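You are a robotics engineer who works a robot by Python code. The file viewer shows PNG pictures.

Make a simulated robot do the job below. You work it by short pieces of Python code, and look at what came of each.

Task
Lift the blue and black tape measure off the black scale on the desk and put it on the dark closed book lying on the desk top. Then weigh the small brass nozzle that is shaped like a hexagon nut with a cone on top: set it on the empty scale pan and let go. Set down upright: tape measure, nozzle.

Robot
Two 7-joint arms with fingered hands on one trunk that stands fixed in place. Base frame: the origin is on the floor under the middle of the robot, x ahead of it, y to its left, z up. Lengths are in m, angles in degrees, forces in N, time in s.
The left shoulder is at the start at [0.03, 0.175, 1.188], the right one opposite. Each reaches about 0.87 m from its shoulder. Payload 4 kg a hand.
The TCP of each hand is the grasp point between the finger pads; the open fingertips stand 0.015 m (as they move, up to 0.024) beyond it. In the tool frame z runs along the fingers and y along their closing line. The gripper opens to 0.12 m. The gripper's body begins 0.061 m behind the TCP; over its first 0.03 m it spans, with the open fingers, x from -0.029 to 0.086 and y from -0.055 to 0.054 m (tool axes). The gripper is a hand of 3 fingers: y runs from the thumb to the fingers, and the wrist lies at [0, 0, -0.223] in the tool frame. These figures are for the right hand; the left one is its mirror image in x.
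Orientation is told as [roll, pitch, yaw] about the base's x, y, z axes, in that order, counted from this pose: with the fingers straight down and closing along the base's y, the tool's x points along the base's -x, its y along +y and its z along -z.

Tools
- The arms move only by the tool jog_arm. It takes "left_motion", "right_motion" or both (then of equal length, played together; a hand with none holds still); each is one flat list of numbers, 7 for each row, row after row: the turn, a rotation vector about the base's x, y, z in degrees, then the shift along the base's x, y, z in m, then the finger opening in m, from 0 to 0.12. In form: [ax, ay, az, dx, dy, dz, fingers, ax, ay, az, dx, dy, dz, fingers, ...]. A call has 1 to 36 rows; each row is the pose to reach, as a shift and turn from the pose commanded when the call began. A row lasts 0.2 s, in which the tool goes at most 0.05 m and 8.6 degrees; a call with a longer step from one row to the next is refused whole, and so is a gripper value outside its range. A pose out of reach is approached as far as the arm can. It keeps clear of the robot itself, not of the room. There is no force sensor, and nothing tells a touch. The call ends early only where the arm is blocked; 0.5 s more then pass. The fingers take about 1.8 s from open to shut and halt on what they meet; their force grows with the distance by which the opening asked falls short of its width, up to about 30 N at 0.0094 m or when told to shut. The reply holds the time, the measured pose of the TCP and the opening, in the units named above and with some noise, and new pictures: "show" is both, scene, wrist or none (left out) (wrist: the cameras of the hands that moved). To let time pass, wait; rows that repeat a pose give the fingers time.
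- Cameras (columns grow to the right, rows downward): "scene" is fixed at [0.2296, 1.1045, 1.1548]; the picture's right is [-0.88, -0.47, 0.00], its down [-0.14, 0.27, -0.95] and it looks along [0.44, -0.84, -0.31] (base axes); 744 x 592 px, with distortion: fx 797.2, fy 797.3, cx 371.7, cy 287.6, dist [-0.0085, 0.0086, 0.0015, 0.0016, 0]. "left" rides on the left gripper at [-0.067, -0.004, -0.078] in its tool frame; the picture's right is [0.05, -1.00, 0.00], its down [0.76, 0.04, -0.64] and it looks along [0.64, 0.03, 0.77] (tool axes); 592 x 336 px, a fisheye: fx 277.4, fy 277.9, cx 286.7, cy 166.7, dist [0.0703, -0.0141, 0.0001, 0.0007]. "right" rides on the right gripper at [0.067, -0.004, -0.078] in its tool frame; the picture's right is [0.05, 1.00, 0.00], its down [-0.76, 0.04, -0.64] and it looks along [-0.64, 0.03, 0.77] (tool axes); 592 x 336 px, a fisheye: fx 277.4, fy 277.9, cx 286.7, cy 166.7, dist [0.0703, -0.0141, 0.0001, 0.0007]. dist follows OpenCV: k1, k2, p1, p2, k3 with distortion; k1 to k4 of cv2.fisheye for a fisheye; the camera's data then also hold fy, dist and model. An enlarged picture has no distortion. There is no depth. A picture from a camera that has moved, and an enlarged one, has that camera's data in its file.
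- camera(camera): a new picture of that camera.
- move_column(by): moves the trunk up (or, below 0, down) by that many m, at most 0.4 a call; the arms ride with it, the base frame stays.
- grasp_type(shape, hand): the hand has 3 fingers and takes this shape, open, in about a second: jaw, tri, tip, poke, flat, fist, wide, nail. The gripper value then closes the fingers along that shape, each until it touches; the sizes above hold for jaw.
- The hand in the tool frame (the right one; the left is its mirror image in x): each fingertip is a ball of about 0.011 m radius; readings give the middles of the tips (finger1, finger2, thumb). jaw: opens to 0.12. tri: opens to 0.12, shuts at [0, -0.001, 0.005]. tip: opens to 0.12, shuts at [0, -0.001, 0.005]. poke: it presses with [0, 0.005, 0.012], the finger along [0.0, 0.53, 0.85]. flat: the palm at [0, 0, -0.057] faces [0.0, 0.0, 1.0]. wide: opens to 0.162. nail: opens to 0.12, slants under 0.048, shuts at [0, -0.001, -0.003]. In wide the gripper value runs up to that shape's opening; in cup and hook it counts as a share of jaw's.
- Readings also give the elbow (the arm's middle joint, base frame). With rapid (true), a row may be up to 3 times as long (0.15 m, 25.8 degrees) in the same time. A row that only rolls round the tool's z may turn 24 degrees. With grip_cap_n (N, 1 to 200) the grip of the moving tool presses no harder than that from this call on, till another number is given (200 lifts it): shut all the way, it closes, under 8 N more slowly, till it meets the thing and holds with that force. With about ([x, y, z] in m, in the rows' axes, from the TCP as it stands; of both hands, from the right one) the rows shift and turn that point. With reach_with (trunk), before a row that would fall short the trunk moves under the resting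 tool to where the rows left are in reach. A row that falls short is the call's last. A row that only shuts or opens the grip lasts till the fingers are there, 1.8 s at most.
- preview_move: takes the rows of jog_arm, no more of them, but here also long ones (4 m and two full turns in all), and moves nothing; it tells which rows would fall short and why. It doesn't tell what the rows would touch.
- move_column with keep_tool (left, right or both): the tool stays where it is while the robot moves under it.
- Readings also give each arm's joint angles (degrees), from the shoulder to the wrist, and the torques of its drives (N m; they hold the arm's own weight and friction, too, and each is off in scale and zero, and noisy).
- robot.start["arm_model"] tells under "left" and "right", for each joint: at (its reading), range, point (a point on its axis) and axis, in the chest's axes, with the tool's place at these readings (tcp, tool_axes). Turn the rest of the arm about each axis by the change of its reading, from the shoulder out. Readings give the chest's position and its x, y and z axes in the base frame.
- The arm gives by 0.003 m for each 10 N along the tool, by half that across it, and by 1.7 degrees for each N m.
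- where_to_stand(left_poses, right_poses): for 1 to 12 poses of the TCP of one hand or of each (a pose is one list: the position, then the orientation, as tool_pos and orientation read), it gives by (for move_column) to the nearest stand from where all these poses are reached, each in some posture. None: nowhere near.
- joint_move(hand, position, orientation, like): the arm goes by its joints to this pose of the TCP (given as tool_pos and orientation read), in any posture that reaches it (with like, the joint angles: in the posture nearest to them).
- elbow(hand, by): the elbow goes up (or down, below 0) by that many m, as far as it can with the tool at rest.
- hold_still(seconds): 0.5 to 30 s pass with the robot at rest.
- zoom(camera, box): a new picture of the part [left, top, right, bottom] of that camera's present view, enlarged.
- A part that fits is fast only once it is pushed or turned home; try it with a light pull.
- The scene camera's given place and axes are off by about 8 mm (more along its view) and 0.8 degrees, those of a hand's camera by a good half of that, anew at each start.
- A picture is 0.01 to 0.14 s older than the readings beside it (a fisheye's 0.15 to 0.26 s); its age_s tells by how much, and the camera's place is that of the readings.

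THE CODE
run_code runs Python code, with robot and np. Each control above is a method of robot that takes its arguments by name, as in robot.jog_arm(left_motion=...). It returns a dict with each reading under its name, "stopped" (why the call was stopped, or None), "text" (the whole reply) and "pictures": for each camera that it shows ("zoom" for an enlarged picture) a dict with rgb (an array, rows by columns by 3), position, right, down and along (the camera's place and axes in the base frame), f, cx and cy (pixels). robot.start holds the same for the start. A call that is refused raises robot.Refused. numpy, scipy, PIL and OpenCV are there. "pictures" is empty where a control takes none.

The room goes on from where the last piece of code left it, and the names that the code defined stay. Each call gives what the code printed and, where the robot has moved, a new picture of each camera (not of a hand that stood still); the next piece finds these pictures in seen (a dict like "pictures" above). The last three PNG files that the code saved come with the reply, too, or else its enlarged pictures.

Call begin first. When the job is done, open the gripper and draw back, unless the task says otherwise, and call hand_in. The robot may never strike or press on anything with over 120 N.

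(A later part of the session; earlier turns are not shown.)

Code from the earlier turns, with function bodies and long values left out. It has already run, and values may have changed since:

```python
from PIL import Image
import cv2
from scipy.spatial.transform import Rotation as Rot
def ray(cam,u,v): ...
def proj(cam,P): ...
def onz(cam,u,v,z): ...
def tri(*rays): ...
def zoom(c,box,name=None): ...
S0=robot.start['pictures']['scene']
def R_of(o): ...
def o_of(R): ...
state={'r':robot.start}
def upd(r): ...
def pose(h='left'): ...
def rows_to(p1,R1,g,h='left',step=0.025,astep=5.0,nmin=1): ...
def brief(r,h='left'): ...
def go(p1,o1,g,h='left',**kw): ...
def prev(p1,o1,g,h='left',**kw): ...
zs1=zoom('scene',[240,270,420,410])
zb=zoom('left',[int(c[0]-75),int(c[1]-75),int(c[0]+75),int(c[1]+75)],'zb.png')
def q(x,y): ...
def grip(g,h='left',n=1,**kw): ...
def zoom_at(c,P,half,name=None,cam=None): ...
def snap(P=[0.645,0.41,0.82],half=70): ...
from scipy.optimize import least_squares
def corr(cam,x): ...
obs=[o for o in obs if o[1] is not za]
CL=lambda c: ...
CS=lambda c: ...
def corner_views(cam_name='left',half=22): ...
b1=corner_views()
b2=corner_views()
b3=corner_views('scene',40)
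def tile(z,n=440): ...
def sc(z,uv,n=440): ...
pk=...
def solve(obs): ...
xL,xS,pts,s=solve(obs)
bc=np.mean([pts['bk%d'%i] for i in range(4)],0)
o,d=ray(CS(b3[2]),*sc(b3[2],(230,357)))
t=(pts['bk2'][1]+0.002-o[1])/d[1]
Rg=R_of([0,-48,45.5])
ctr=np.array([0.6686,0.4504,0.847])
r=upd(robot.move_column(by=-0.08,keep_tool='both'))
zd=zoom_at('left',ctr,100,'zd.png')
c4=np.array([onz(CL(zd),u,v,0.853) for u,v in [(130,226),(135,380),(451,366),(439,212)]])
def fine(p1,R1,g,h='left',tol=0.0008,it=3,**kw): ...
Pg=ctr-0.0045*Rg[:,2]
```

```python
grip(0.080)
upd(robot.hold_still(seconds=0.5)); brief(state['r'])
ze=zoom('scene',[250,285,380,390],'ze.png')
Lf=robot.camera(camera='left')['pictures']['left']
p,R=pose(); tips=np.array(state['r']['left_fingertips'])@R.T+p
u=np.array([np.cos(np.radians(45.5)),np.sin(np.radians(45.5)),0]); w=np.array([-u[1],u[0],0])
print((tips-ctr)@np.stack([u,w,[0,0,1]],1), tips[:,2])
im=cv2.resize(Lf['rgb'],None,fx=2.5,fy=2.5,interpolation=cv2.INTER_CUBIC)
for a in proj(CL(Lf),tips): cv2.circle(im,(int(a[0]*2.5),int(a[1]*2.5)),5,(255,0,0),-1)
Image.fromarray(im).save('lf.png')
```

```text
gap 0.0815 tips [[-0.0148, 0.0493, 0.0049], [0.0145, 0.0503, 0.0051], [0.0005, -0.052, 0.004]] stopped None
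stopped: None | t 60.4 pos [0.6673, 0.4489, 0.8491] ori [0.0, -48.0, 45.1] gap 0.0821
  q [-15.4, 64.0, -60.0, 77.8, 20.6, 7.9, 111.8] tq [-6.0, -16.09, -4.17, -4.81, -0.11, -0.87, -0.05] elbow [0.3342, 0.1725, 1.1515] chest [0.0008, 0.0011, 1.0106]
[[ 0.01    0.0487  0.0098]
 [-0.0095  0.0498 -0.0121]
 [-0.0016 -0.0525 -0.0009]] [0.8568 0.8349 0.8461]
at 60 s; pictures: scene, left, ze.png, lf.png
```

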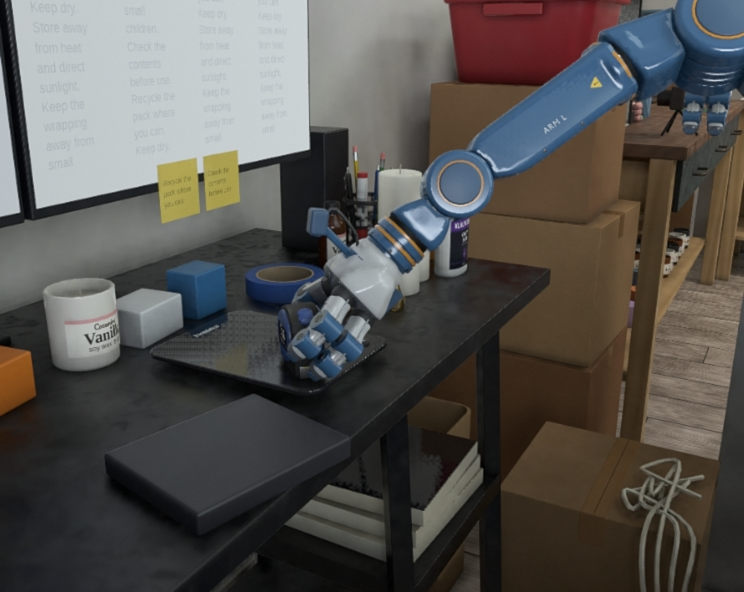

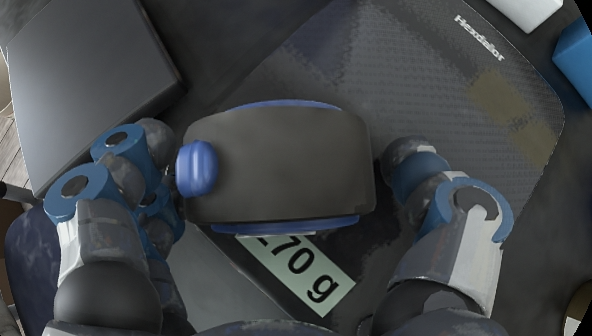

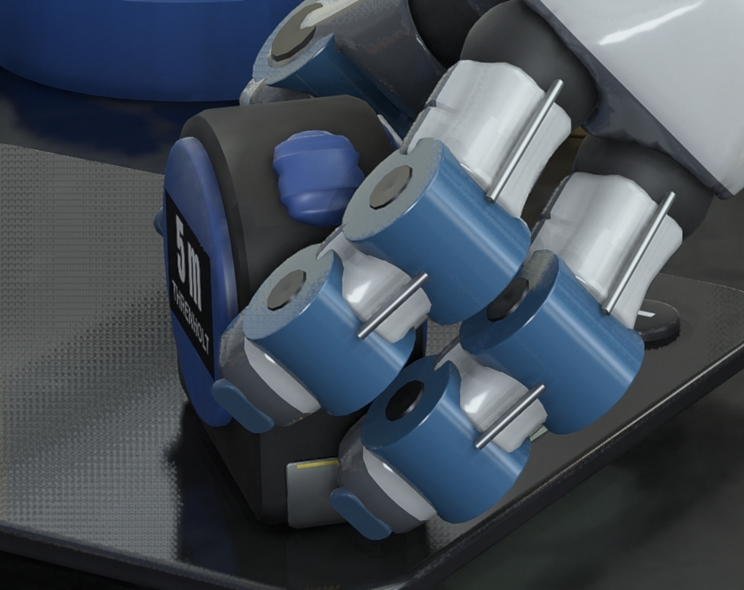

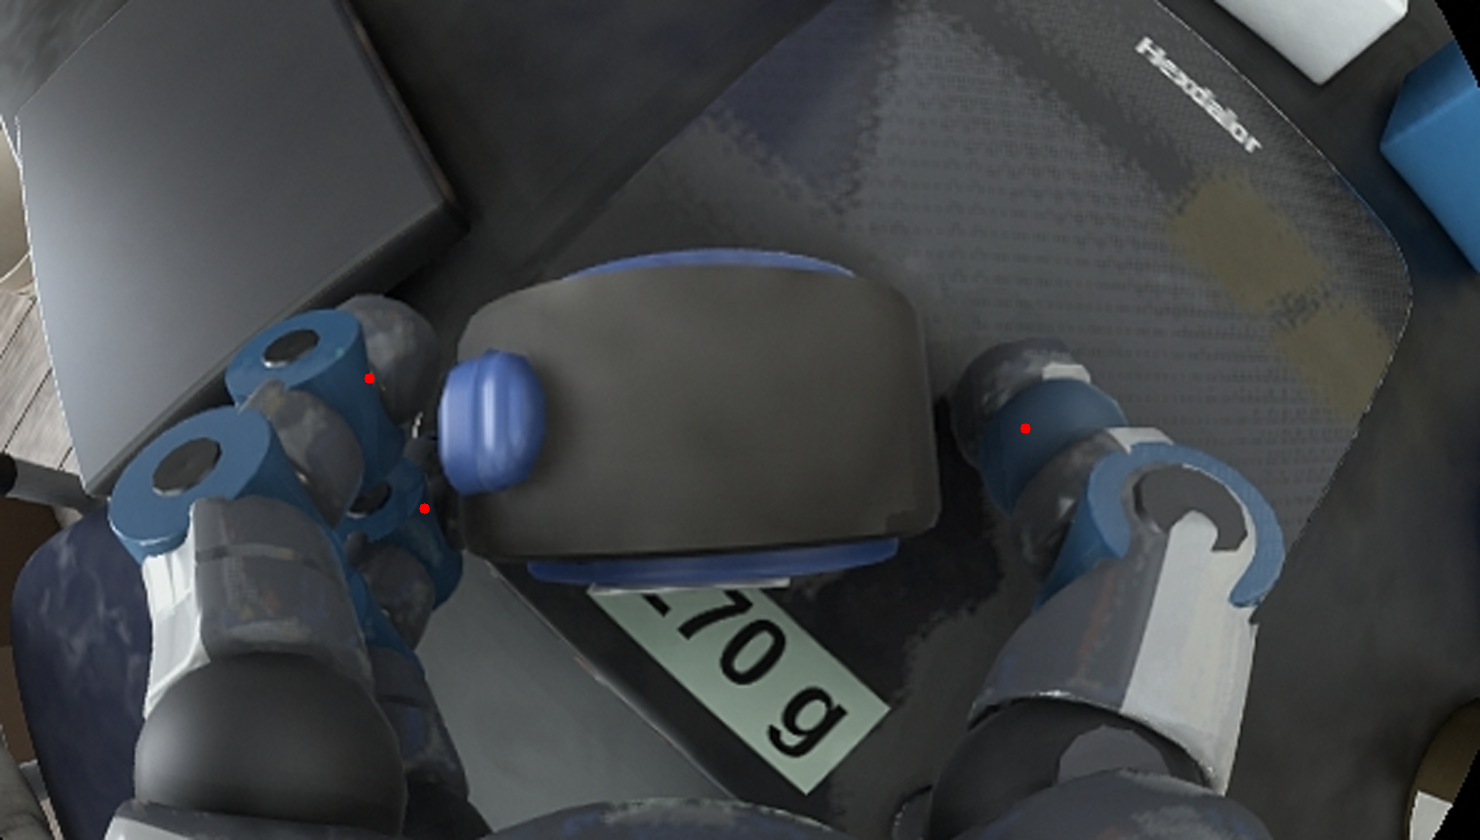

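```python
r=grip(0.0,grip_cap_n=15)
upd(robot.hold_still(seconds=0.5)); brief(state['r']); print(state['r']['left_fingertips'])
Lg=robot.camera(camera='left')['pictures']['left']
ze=zoom('scene',[250,285,380,390],'ze.png')
Pgrasp,Rgrasp=pose()
```

```text
gap 0.0648 tips [[-0.0146, 0.0405, 0.0046], [0.0157, 0.0431, 0.0061], [-0.0004, -0.0447, 0.0027]] stopped None
stopped: None | t 63.0 pos [0.667, 0.4486, 0.8494] ori [0.0, -48.0, 45.2] gap 0.0648
  q [-15.6, 63.9, -60.1, 78.0, 20.6, 7.9, 111.8] tq [-6.52, -17.28, -4.89, -5.81, -0.12, -1.33, -0.06] elbow [0.3353, 0.1726, 1.1491] chest [0.001, 0.0012, 1.0106]
[[-0.0146, 0.0405, 0.0046], [0.0157, 0.0431, 0.0061], [-0.0004, -0.0447, 0.0027]]
at 63 s; pictures: scene, left, ze.png
```

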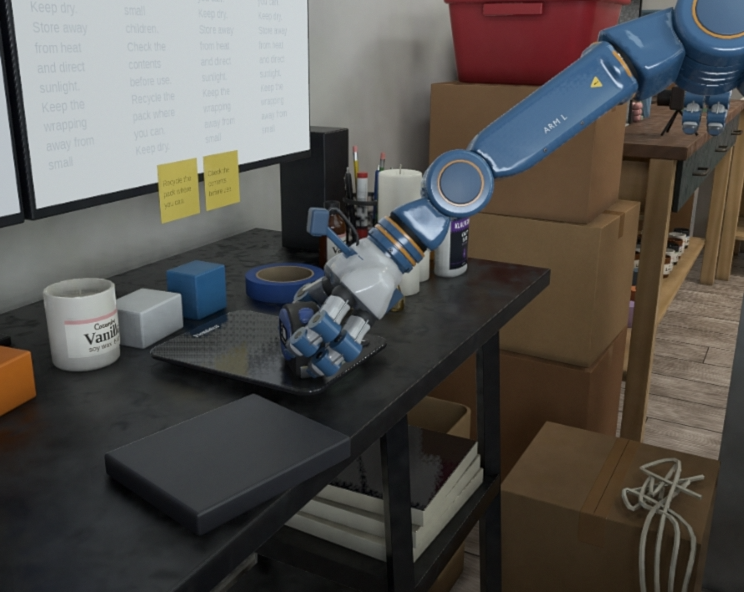

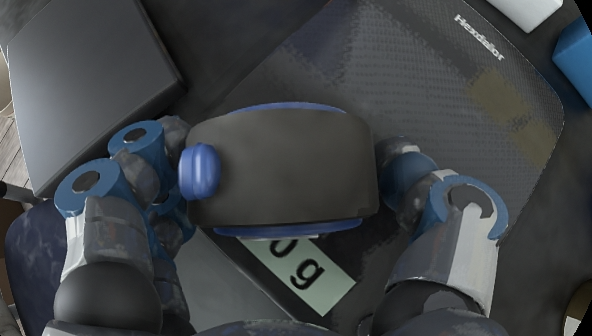

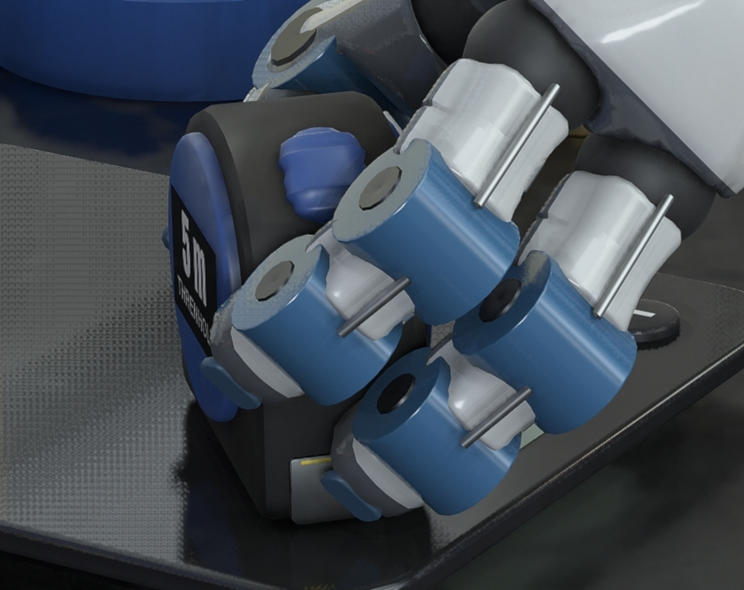

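```python
go(Pgrasp+[0,0,0.045],Rgrasp,0.0,step=0.008)
upd(robot.hold_still(seconds=0.6)); print(state['r']['left_fingertips'])
ze=zoom('scene',[230,235,410,385],'ze.png')
```

```text
stopped: None | t 64.5 pos [0.6659, 0.4516, 0.8943] ori [0.0, -48.0, 45.2] gap 0.0648
  q [-18.1, 59.9, -62.6, 77.7, 19.8, 12.3, 110.5] tq [-6.43, -16.21, -4.61, -6.24, -0.2, -1.21, -0.09] elbow [0.3205, 0.1692, 1.175] chest [0.0009, 0.0011, 1.0106]
[[-0.0146, 0.0405, 0.0046], [0.0157, 0.0431, 0.0061], [-0.0004, -0.0447, 0.0027]]
at 65 s; pictures: scene, left, ze.png
```

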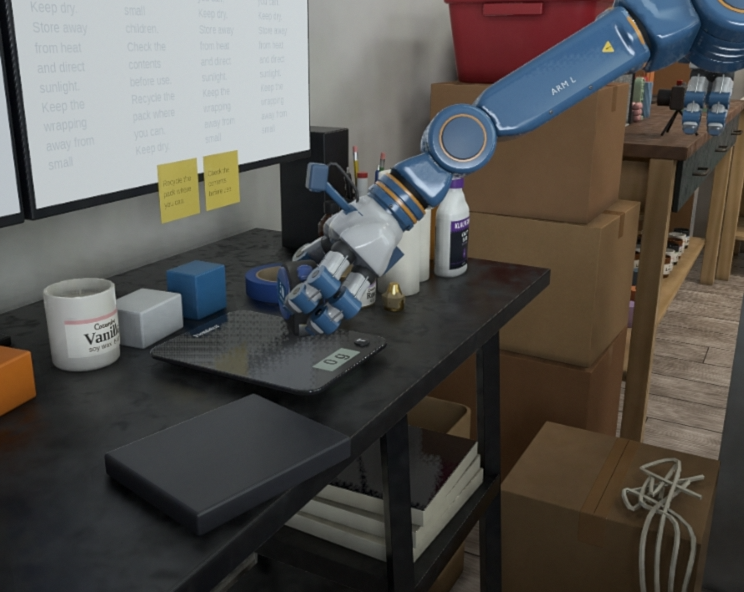

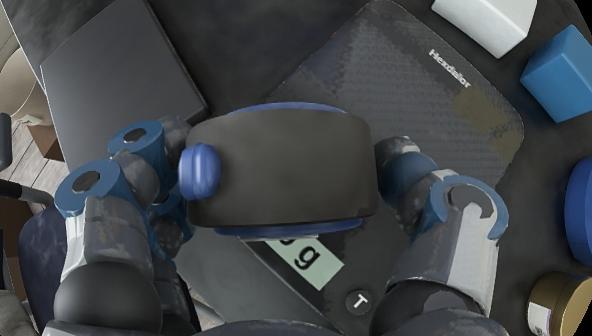

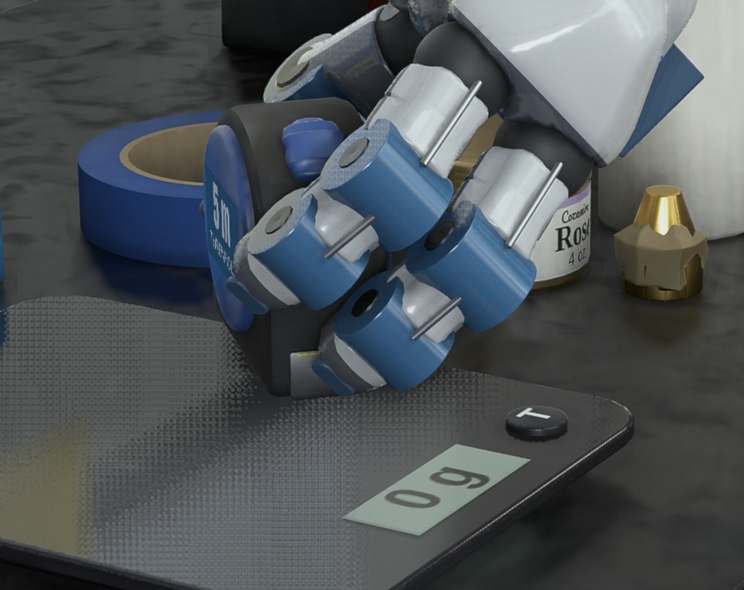

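```python
Pb=np.array([bc[0]-0.002,bc[1]-0.003,0.8492])
go(Pb+[0,0,0.045],Rgrasp,0.0,step=0.015)
go(Pb+[0,0,0.015],Rgrasp,0.0,step=0.008)
go(Pb+[0,0,0.005],Rgrasp,0.0,step=0.003)
upd(robot.hold_still(seconds=0.5)); brief(state['r'])
ze=zoom('scene',[140,345,320,490],'ze.png')
```

```text
stopped: None | t 68.0 pos [0.625, 0.6204, 0.8938] ori [0.0, -48.0, 45.2] gap 0.0647
  q [10.7, 51.1, -43.1, 64.3, 17.2, 13.4, 91.8] tq [-6.32, -19.23, -2.45, -6.78, -0.06, -1.48, -0.04] elbow [0.2969, 0.3117, 1.1606] chest [0.001, 0.0012, 1.0106]
stopped: None | t 69.3 pos [0.6231, 0.6245, 0.8659] ori [0.0, -48.0, 45.3] gap 0.0647
  q [13.0, 53.1, -40.9, 64.6, 17.8, 10.2, 90.8] tq [-6.52, -20.06, -1.93, -6.99, -0.09, -1.49, -0.08] elbow [0.3009, 0.3152, 1.1479] chest [0.001, 0.0012, 1.0106]
stopped: None | t 70.3 pos [0.6235, 0.6231, 0.8544] ori [0.0, -48.0, 45.2] gap 0.0647
  q [13.4, 54.1, -40.4, 64.7, 18.1, 9.0, 90.8] tq [-6.44, -19.95, -1.99, -6.84, -0.05, -1.47, -0.1] elbow [0.3023, 0.3189, 1.1414] chest [0.001, 0.0014, 1.0106]
stopped: None | t 70.8 pos [0.6235, 0.623, 0.8546] ori [0.0, -48.0, 45.2] gap 0.0647
  q [13.4, 54.1, -40.4, 64.7, 18.1, 9.0, 90.8] tq [-6.17, -19.96, -2.24, -6.97, -0.07, -1.36, -0.03] elbow [0.3023, 0.3189, 1.1414] chest [0.001, 0.0013, 1.0106]
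at 71 s; pictures: scene, left, ze.png
```

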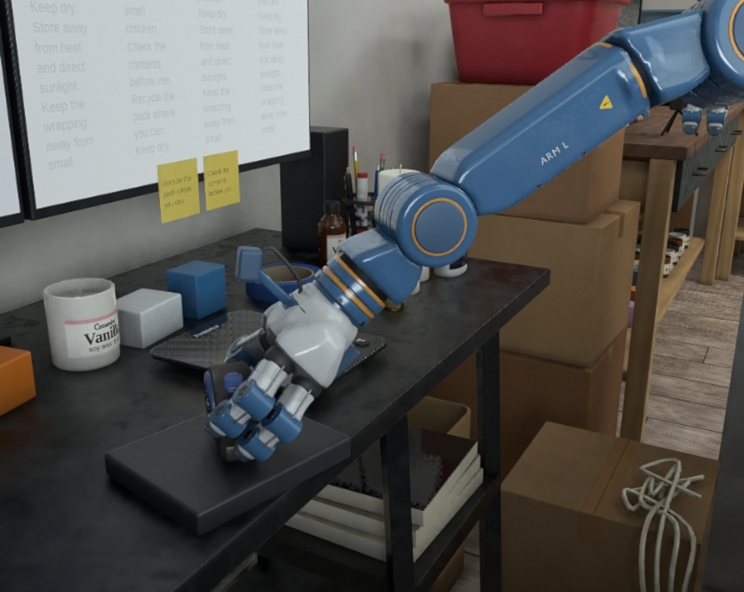

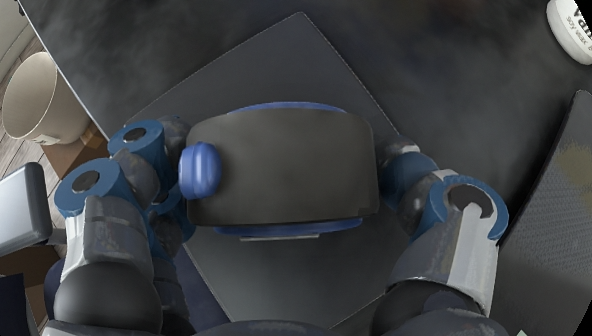

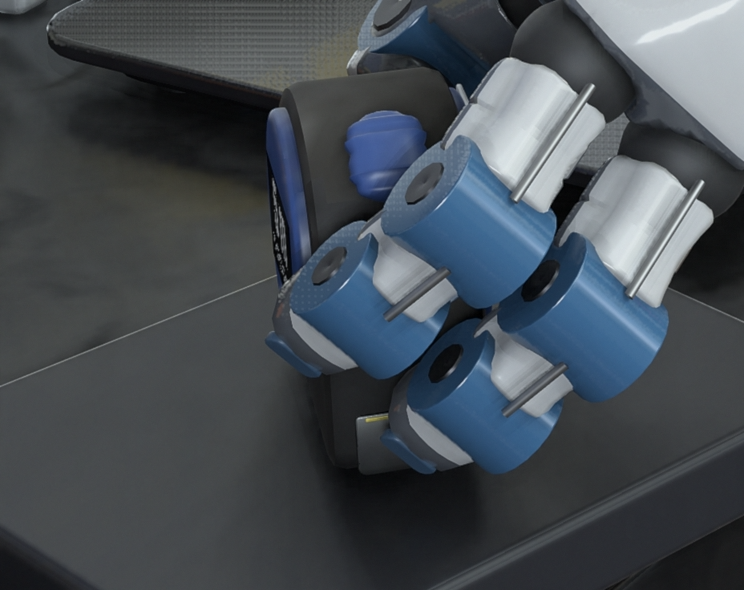

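```python
def rel(d,g,rv=(0,0,0),n=1,h='left',**kw):
    rows=[]
    for i in range(1,n+1): rows+=[float(x) for x in list(np.array(rv)*i/n)+list(np.array(d)*i/n)+[g]]
    r=robot.jog_arm(**{h+'_motion':rows},**kw); return upd(r)
for i in range(9):
    r=rel([0,0,-0.001],0.0,n=2)
    tq=r['left_joint torques']; print(r['left_tool_pos'],r['left_orientation'],tq,r['stopped'])
    if tq[5]>-1.0 or r['left_tool_pos'][2]<0.8465: break
ze=zoom('scene',[140,345,320,490],'ze.png')
```

```text
[0.6235, 0.6232, 0.8541] [0.0, -48.0, 45.2] [-6.13, -19.52, -2.43, -6.99, -0.06, -1.44, -0.07] None
[0.6238, 0.6222, 0.8522] [0.0, -48.0, 45.2] [-6.38, -20.12, -1.99, -6.72, -0.08, -1.48, -0.07] None
[0.6235, 0.6221, 0.8517] [0.0, -48.0, 45.2] [-6.16, -20.16, -1.92, -6.75, -0.08, -1.5, -0.08] None
[0.6243, 0.622, 0.8493] [0.1, -48.2, 45.3] [-6.28, -18.32, -2.24, -6.36, -0.05, -1.08, -0.01] None
[0.6245, 0.622, 0.8492] [0.1, -48.2, 45.1] [-5.98, -18.07, -1.99, -5.95, 0.01, -1.03, 0.02] None
[0.6245, 0.622, 0.8488] [0.0, -48.0, 45.3] [-5.53, -16.43, -1.89, -4.89, -0.02, -0.55, -0.02] None
at 74 s; pictures: scene, left, ze.png
```

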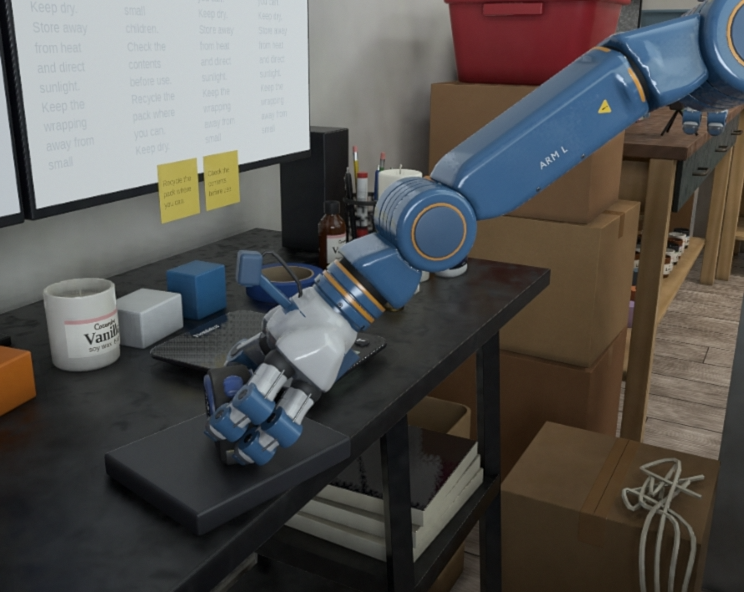

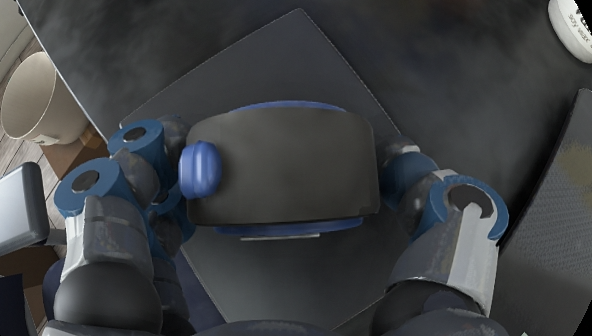

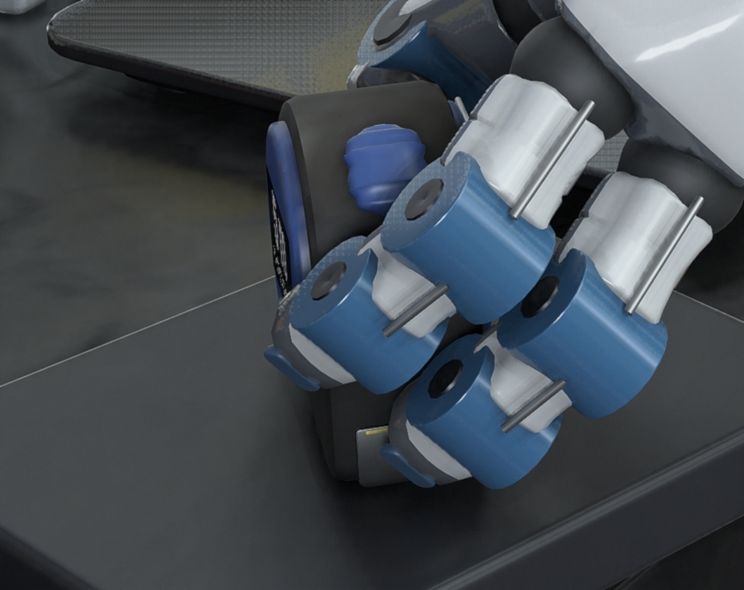

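```python
rows=[]
for g in (0.064,0.068,0.072,0.078,0.086,0.095,0.105,0.105): rows+=[0,0,0,0,0,0,g]
r=upd(robot.jog_arm(left_motion=rows)); brief(r)
upd(robot.hold_still(seconds=0.5))
ze=zoom('scene',[140,345,320,490],'ze.png')
p,R=pose()
go(p+[-0.01,-0.01,0.10],R,0.105,step=0.012)
upd(robot.hold_still(seconds=0.5))
zf=zoom('scene',[90,340,370,560],'zf.png')
```

```text
stopped: None | t 76.8 pos [0.6254, 0.6223, 0.8489] ori [0.0, -47.9, 45.2] gap 0.1061
  q [13.7, 54.9, -40.3, 64.4, 18.3, 8.6, 90.9] tq [-5.68, -17.96, -1.91, -5.89, -0.08, -0.94, -0.06] elbow [0.3044, 0.3188, 1.1373] chest [0.0008, 0.0011, 1.0106]
stopped: None | t 79.6 pos [0.6131, 0.6133, 0.9472] ori [0.0, -47.9, 45.2] gap 0.1067
  q [5.6, 45.5, -47.2, 67.3, 16.6, 17.2, 91.4] tq [-5.79, -16.6, -2.16, -5.93, -0.11, -0.95, 0.0] elbow [0.2792, 0.2977, 1.1943] chest [0.0009, 0.0012, 1.0106]
at 80 s; pictures: scene, left, ze.png, zf.png
```

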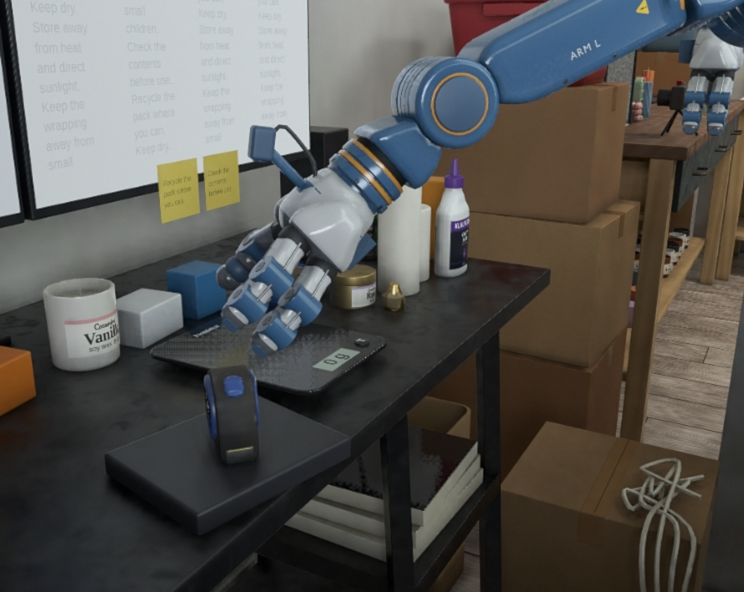

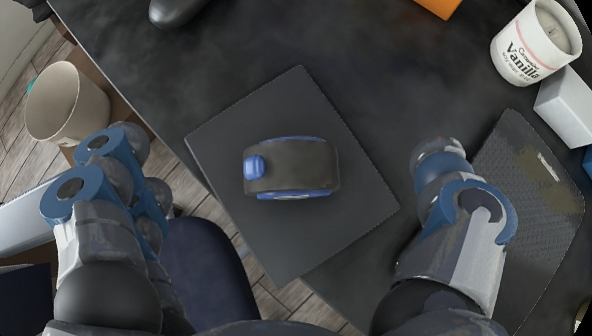

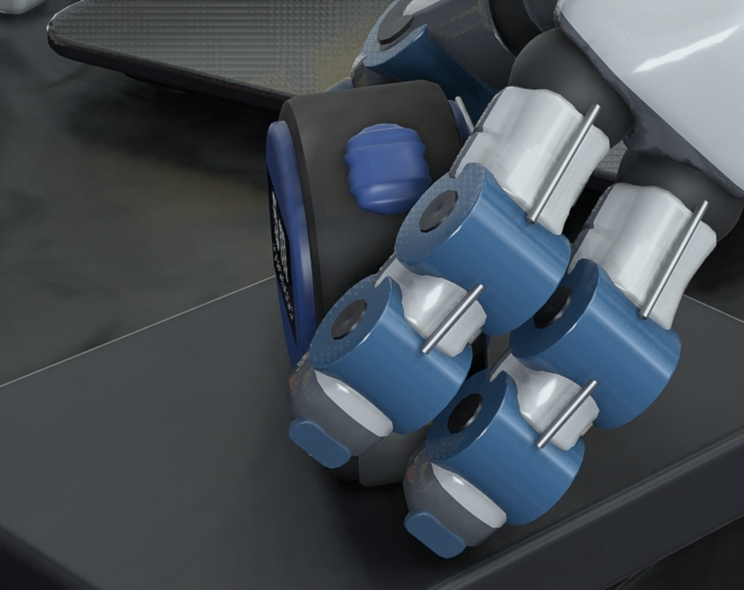

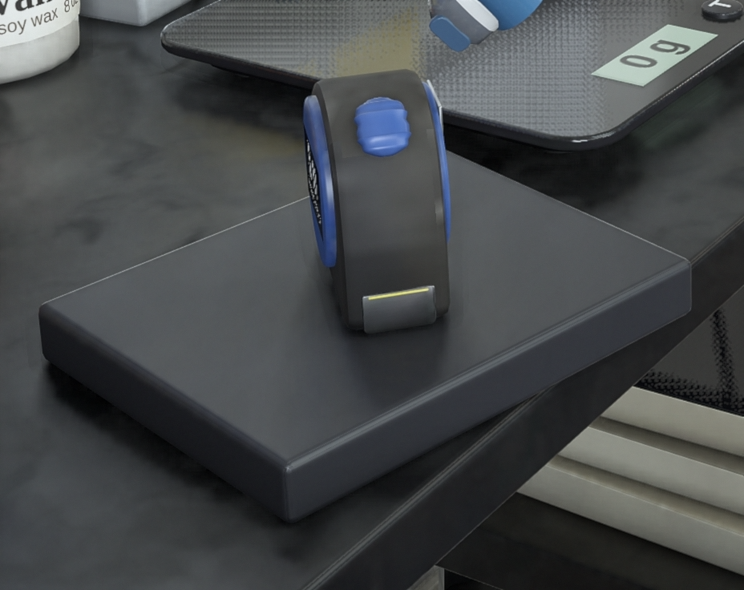

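```python
N0=np.array([0.688,0.194,0.818])
go([0.61,0.55,0.99],[0,-48,35],0.09)
nv=[]
for p,o in [([0.68,0.29,0.94],[0,-42,0]),([0.60,0.22,0.92],[0,-55,0])]:
    if not nv: go([0.64,0.34,0.99],[0,-45,10],0.09)
    go(p,o,0.09); upd(robot.hold_still(seconds=0.6))
    full=robot.camera(camera='left')['pictures']['left']
    nv.append(dict(full=full,z=zoom_at('left',N0,32,cam=full),w=zoom_at('left',N0+[0.02,-0.02,0.02],90,cam=full)))
Image.fromarray(np.vstack([np.hstack([v['z']['rgb'],v['w']['rgb']]) for v in nv])).save('nz.png')
```

```text
stopped: None | t 81.3 pos [0.6113, 0.5485, 0.9913] ori [0.1, -48.3, 35.0] gap 0.0887
  q [-0.9, 34.0, -42.4, 78.8, 9.4, 14.8, 86.1] tq [-4.58, -13.41, -0.47, -6.63, 0.02, -0.86, -0.09] elbow [0.2395, 0.2849, 1.2485] chest [0.0004, 0.001, 1.0076]
stopped: None | t 83.7 pos [0.6403, 0.3396, 0.9884] ori [0.4, -44.8, 9.9] gap 0.0908
  q [-15.1, 28.6, -34.8, 92.3, 5.5, 13.5, 78.1] tq [-4.37, -12.66, 0.85, -6.41, 0.06, -0.8, -0.08] elbow [0.2155, 0.2439, 1.2795] chest [0.0002, 0.001, 1.0076]
stopped: None | t 85.0 pos [0.6809, 0.292, 0.9421] ori [0.0, -41.8, -0.3] gap 0.0908
  q [-4.7, 36.6, -20.4, 83.8, 7.7, 16.7, 68.5] tq [-4.99, -15.46, 1.4, -5.72, 0.01, -0.87, -0.09] elbow [0.2557, 0.2563, 1.2437] chest [0.0002, 0.0008, 1.0076]
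stopped: None | t 87.0 pos [0.599, 0.22, 0.9191] ori [-0.4, -55.0, 0.2] gap 0.0908
  q [-9.7, 27.4, -17.1, 118.3, 5.8, -21.3, 71.4] tq [-3.93, -11.45, 1.92, -4.74, -0.26, -1.08, -0.07] elbow [0.2111, 0.2509, 1.278] chest [0.0004, 0.001, 1.0081]
at 88 s; pictures: scene, left, nz.png
```

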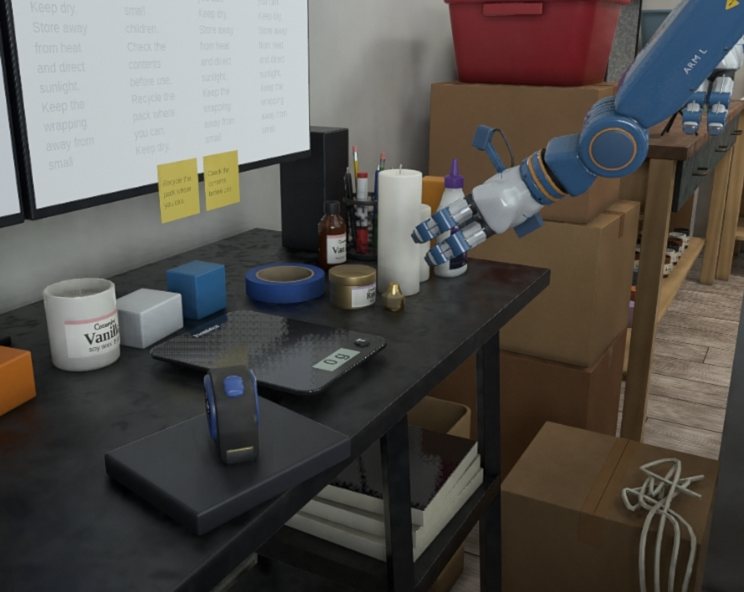

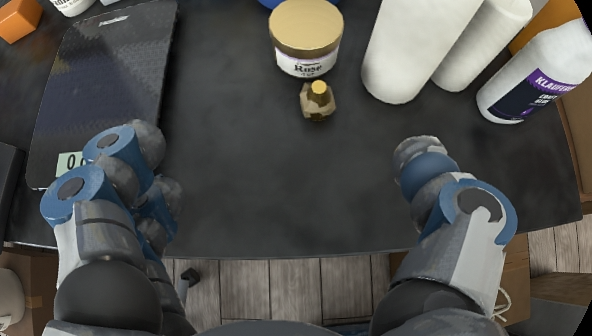

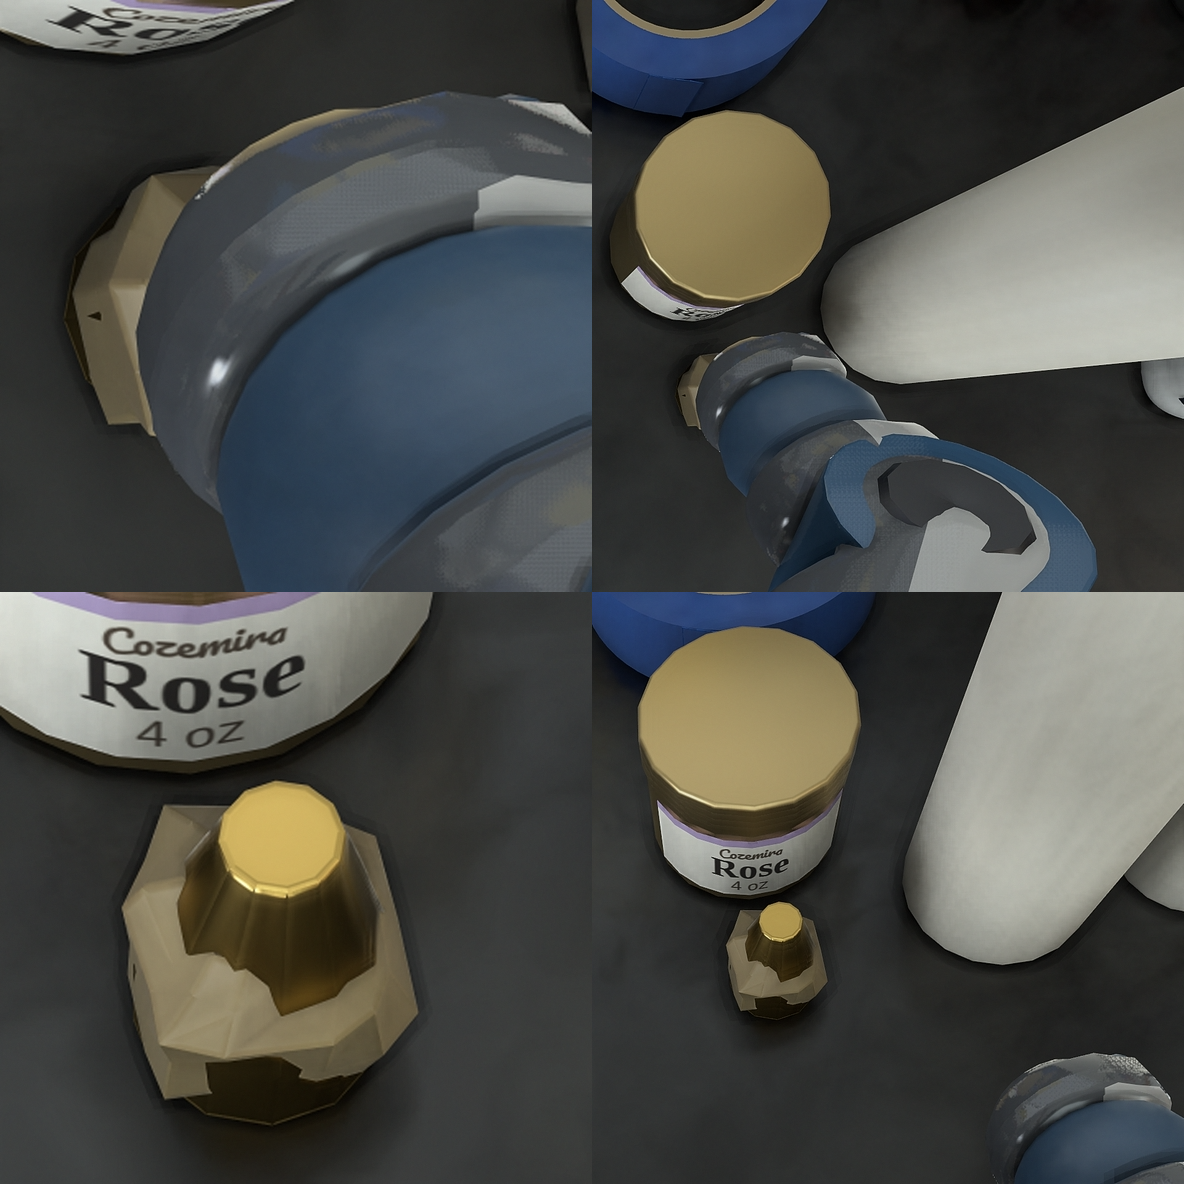

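```python
zn=nv[1]['z']; wn=nv[1]['w']; w0=nv[0]['w']
zs=zoom('scene',[364,270,424,320],'zs.png'); print(zs['f'],zs['rgb'].shape)
zs_old=None
nt,e=tri(ray(CL(zn),282,246),ray(CS(zs1),637,61)); print('top',nt,e)
print('base near edge',onz(CL(zn),272,532,0.801), onz(CL(zn),190,503,0.801), onz(CL(zn),345,503,0.801))
print('base left edge from view0',onz(CL(nv[0]['z']),65,316,0.801))
tt,e=tri(ray(CL(wn),749-592,716-592),ray(CL(w0),732-592,206)); print('tin top',tt,e)
print('tin rim',[onz(CL(w0),u-592,v,tt[2]) for u,v in [(636,203),(831,212),(737,302),(727,110)]])
def circ(P):
    P=np.array(P)[:,:2]; A=np.c_[2*P,np.ones(len(P))]; b=(P**2).sum(1); s=np.linalg.lstsq(A,b,rcond=None)[0]; return s[:2],np.sqrt(s[2]+s[0]**2+s[1]**2)
print('candle',circ([onz(CL(wn),u-592,v-592,0.801) for u,v in [(904,885),(915,925),(950,955),(1003,965),(1050,950)]]),
   circ([onz(CL(w0),u-592,v,0.801) for u,v in [(838,258),(822,300),(828,340),(862,372),(902,383)]]))
print('tin base',circ([onz(CL(wn),u-592,v-592,0.801) for u,v in [(655,845),(680,880),(745,898),(805,880),(830,850)]]))
```

```text
9399.3 (590, 744, 3)
top [0.6898 0.195  0.8339] [0.00024542830764674674, 0.00024542830764714887]
base near edge [0.6749 0.1949 0.801 ] [0.6788 0.2034 0.801 ] [0.6778 0.1868 0.801 ]
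base left edge from view0 [0.6904 0.2103 0.801 ]
tin top [0.7506 0.2007 0.8423] [0.0004538122110635014, 0.0004538122110634948]
tin rim [array([0.7534, 0.2322, 0.8423]), array([0.7464, 0.1697, 0.8423]), array([0.7187, 0.2015, 0.8423]), array([0.7824, 0.2008, 0.8423])]
candle (array([0.7163, 0.1232]), np.float64(0.027642406562567938)) (array([0.7207, 0.1225]), np.float64(0.02979063314176786))
tin base (array([0.75  , 0.2012]), np.float64(0.031920254128847456))
at 88 s; pictures: zs.png
```

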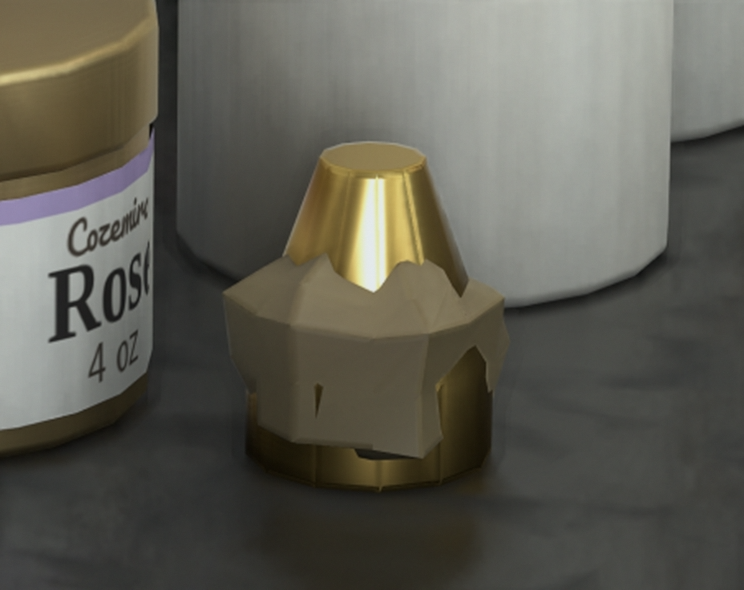

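```python
go([0.50,0.33,0.98],[0,-20,0],0.045)
vd=np.array([0.50,0.36,0.98])-S0['position']; az=np.degrees(np.arctan2(vd[1],vd[0])); print(az)
prev([0.50,0.36,0.98],[0,0,az],0.045)
go([0.50,0.36,0.98],[0,0,az],0.045)
sil=[]
def hand_pic():
    r=upd(robot.hold_still(seconds=0.5)); p,R=pose()
    z=zoom_at('scene',p-0.04*R[:,2],85); im=z['rgb'].copy(); c=CS(z)
    for y in np.arange(-0.08,0.081,0.02):
        for zz in np.arange(-0.12,0.021,0.02):
            a=proj(c,p+R@[0,y,zz])[0]; cv2.circle(im,(int(a[0]),int(a[1])),2,(255,0,0) if abs(y)>1e-6 and abs(zz)>1e-6 else (255,255,0),-1)
    for t in r['left_fingertips']:
        a=proj(c,p+R@t)[0]; rad=0.011*c['f']/np.linalg.norm(p-c['position']); cv2.circle(im,(int(a[0]),int(a[1])),int(rad),(0,255,0),1)
    print(r['left_finger_gap'],r['left_fingertips']); sil.append(im)
hand_pic(); grip(0.022); hand_pic()
upd(robot.grasp_type(shape='nail',hand='left')); grip(0.04); hand_pic(); grip(0.022); hand_pic()
upd(robot.grasp_type(shape='jaw',hand='left')); grip(0.045)
Image.fromarray(np.vstack([np.hstack(sil[:2]),np.hstack(sil[2:])])).save('sil.png')
```

```text
stopped: None | t 90.3 pos [0.4984, 0.328, 0.9791] ori [0.3, -20.3, -0.2] gap 0.0455
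  q [-29.7, 17.7, -50.7, 102.5, 2.0, 40.1, 68.6] tq [-4.17, -7.55, 0.71, -5.65, -0.06, -0.51, -0.01] elbow [0.1495, 0.2466, 1.3127] chest [0.0003, 0.0009, 1.0081]
-70.03914162512467
every row is in reach
left fingertips at the last pose, as now bent (base frame): [[0.537, 0.359, 0.976], [0.527, 0.387, 0.975], [0.468, 0.349, 0.977]]
stopped: None | t 94.3 pos [0.4997, 0.3617, 0.9811] ori [0.0, 0.3, -69.8] gap 0.0455
  q [-8.9, 28.5, -33.0, 78.4, -4.2, 70.3, 1.4] tq [-5.07, -12.49, 0.49, -5.49, -0.13, 0.03, -0.03] elbow [0.2197, 0.261, 1.2729] chest [0.0002, 0.0009, 1.0081]
0.0455 [[-0.0154, 0.0329, 0.0041], [0.0152, 0.0327, 0.0048], [-0.0004, -0.0356, 0.0032]]
gap 0.0227 tips [[-0.015, 0.0202, 0.0037], [0.0146, 0.0199, 0.0042], [-0.0003, -0.0201, 0.0019]] stopped None
0.0221 [[-0.0151, 0.0199, 0.0042], [0.0148, 0.0225, 0.0048], [0.0001, -0.0228, 0.0035]]
gap 0.0398 tips [[-0.0148, 0.0305, -0.0041], [0.0162, 0.0311, -0.0028], [-0.0003, -0.0311, -0.0061]] stopped None
0.0403 [[-0.0148, 0.0305, -0.0041], [0.0162, 0.0311, -0.0028], [-0.0003, -0.0311, -0.0061]]
gap 0.0233 tips [[-0.0157, 0.0224, -0.0041], [0.0142, 0.0218, -0.0042], [-0.0005, -0.0248, -0.0049]] stopped None
0.0227 [[-0.0157, 0.0224, -0.0041], [0.0142, 0.0218, -0.0042], [-0.0004, -0.023, -0.0045]]
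gap 0.0434 tips [[-0.0154, 0.03, 0.0037], [0.0152, 0.0322, 0.0038], [0.0003, -0.0319, 0.0031]] stopped None
at 106 s; pictures: scene, left, sil.png
```

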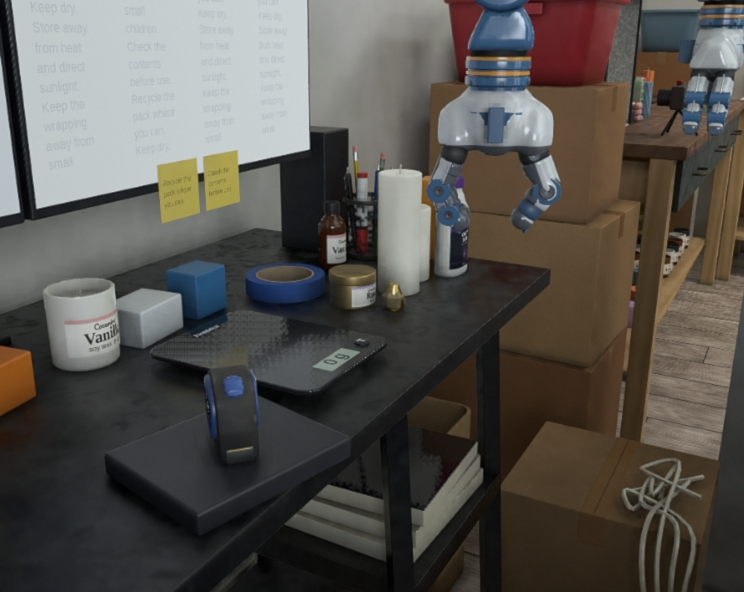

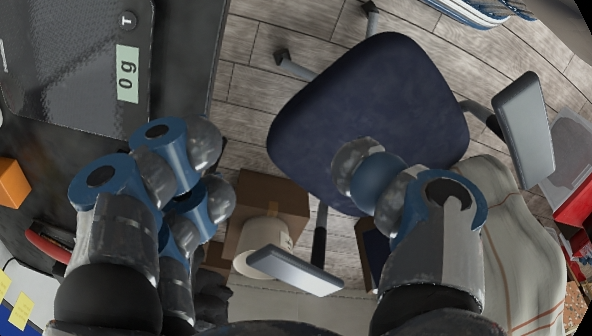

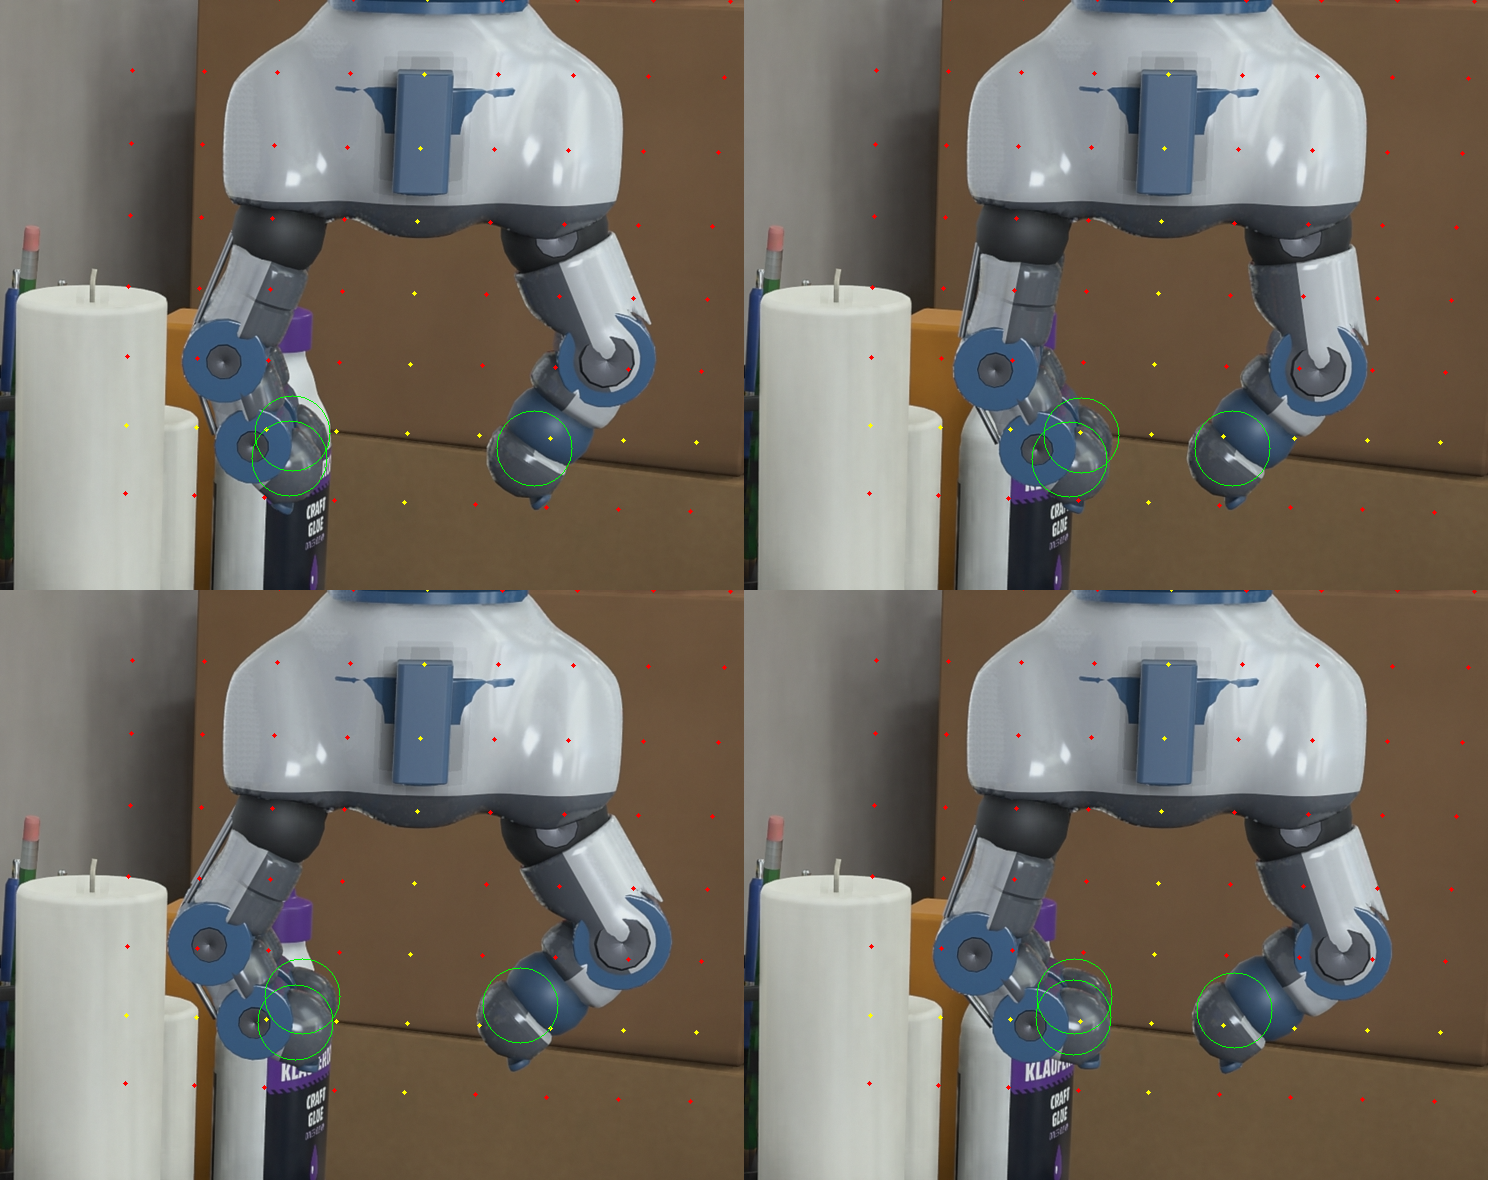

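```python
rng=np.random.default_rng(0)
sph=rng.normal(size=(150,3)); sph/=np.linalg.norm(sph,axis=1)[:,None]
def cylx(c,r,hw):
    a=np.linspace(0,2*np.pi,20,endpoint=False)
    return np.array([[c[0]+s*hw,c[1]+r*np.cos(t),c[2]+r*np.sin(t)] for t in a for s in(-1,0,1)])
def hand_pts(g):
    s=(g-0.022)/0.023; P=[]; balls=[]
    for x in(-0.015,0.015):
        b=np.array([x,0.0205+0.0115*s,0.006]); balls.append(b)
        P+=[b+0.0115*sph,cylx([x,0.031+0.011*s,0.0],0.0105,0.0125),cylx([x*1.1,0.044+0.008*s,-0.022-0.002*s],0.0115,0.0135),
            np.array([[x+d,b[1]+0.002,0.019] for d in(-0.005,0.005)])]
    b=np.array([0,-0.021-0.012*s,0.005]); balls.append(b)
    P+=[b+0.012*sph,cylx([0,-0.045-0.009*s,-0.021-0.003*s],0.0135,0.0125),cylx([0,-0.043-0.003*s,-0.048],0.0125,0.0125),np.array([[d,b[1]-0.002,0.020] for d in(-0.005,0.005)])]
    P.append(np.array([[x,y,z] for x in(-0.03,0,0.03) for y in(-0.04,0,0.054) for z in(-0.062,-0.08,-0.1)]+[[x,-0.055,z] for x in(-0.018,0.018) for z in(-0.062,-0.08,-0.1)]))
    P.append(np.array([[x,y,z] for x in(-0.055,-0.07,-0.086) for y in(-0.022,0,0.018) for z in(-0.07,-0.085,-0.1)]))
    return np.vstack(P),np.array(balls)
def dcyl(P,c,r,top):
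    a=np.hypot(P[:,0]-c[0],P[:,1]-c[1])-r; b=P[:,2]-top
    return np.where((a>0)&(b>0),np.hypot(a,b),np.maximum(a,b)).min()
DESK=0.80; NZ=np.array([0.6898,0.195])
def Rtilt(yaw,tilt,taz):
    ax=np.array([np.sin(np.radians(taz)),-np.cos(np.radians(taz)),0])
    return Rot.from_rotvec(ax*np.radians(tilt)).as_matrix()@R_of([0,0,yaw])
Hc,Bc=hand_pts(0.023); Ho,Bo=hand_pts(0.038)
def evalg(yaw,tilt,taz,N=NZ,lift=0.001):
    R=Rtilt(yaw,tilt,taz); B=Bc@R.T
    c,rad=circ(B); z=DESK+lift-min((Hc@R.T)[:,2].min(),(Ho@R.T)[:,2].min())
    p=np.array([N[0]-c[0],N[1]-c[1],z])
    A=np.vstack([Hc@R.T,Ho@R.T])+p
    wr=p-0.223*R[:,2]
    return p,R,B[:,2]+z-DESK,dcyl(A,(0.7503,0.201),0.032,0.843),dcyl(A,(0.7185,0.123),0.029,0.97),np.hypot(wr[0]-0.03,wr[1]-0.175)
for tilt in(16,20,24,28,32):
  for yaw in(-10,-5,0,5):
    for taz in(-15,0,15):
        p,R,h,d1,d2,wr=evalg(yaw,tilt,taz)
        if min(d1,d2)>0.001: print(tilt,yaw,taz,'h',np.round(h*1000,1),'tin %.1f candle %.1f reach %.3f'%(d1*1e3,d2*1e3,wr))
```

```text
20 -5 -15 h [25.6 15.5 24. ] tin 3.2 candle 2.6 reach 0.585
24 -10 -15 h [27.4 15.2 23.7] tin 1.3 candle 8.8 reach 0.571
24 -5 -15 h [27.6 15.5 25.5] tin 3.7 candle 4.6 reach 0.571
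24 -5 0 h [27.  14.8 20.3] tin 3.3 candle 1.9 reach 0.567
28 -10 -15 h [29.2 15.2 24.8] tin 2.0 candle 10.5 reach 0.557
28 -10 0 h [28.5 14.6 19. ] tin 1.3 candle 4.5 reach 0.553
28 -5 -15 h [29.4 15.6 26.8] tin 4.2 candle 6.7 reach 0.557
28 -5 0 h [28.8 14.7 20.9] tin 3.7 candle 3.1 reach 0.553
28 0 -15 h [29.5 15.9 28.8] tin 6.3 candle 3.0 reach 0.557
32 -10 -15 h [30.9 15.1 25.8] tin 2.7 candle 12.2 reach 0.544
32 -10 0 h [30.1 14.4 19.2] tin 1.8 candle 4.6 reach 0.540
32 -5 -15 h [31.2 15.5 28.1] tin 5.0 candle 8.9 reach 0.544
32 -5 0 h [30.4 14.6 21.4] tin 4.1 candle 4.3 reach 0.539
32 0 -15 h [31.2 15.9 30.2] tin 7.0 candle 5.4 reach 0.543
32 5 -15 h [31.2 16.2 32.3] tin 9.0 candle 2.4 reach 0.543
at 106 s; pictures: none, as the robot has not moved
```

```python
def prev_last(p1,R1):
    rows=rows_to(p1,R1,0.04,step=0.04,astep=8)
    return robot.preview_move(left_motion=rows)['text'].split('\nleft fingertips')[0]
for tilt in (12,16,20,24):
    print('nozzle',tilt,prev_last([0.688,0.195,0.825],Rtilt(0,tilt,0)))
for tilt,x in ((20,0.68),(20,0.69),(24,0.69),(24,0.70),(28,0.70),(28,0.715),(32,0.725)):
    print('pan',tilt,x,prev_last([x,0.41,0.843],Rtilt(20,tilt,20)))
```

```text
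nozzle 12 every row is in reach
nozzle 16 every row is in reach
nozzle 20 every row is in reach
nozzle 24 every row is in reach
pan 20 0.68 every row is in reach
pan 20 0.69 every row is in reach
pan 24 0.69 every row is in reach
pan 24 0.7 every row is in reach
pan 28 0.7 every row is in reach
pan 28 0.715 every row is in reach
pan 32 0.725 every row is in reach
at 106 s; pictures: scene
```

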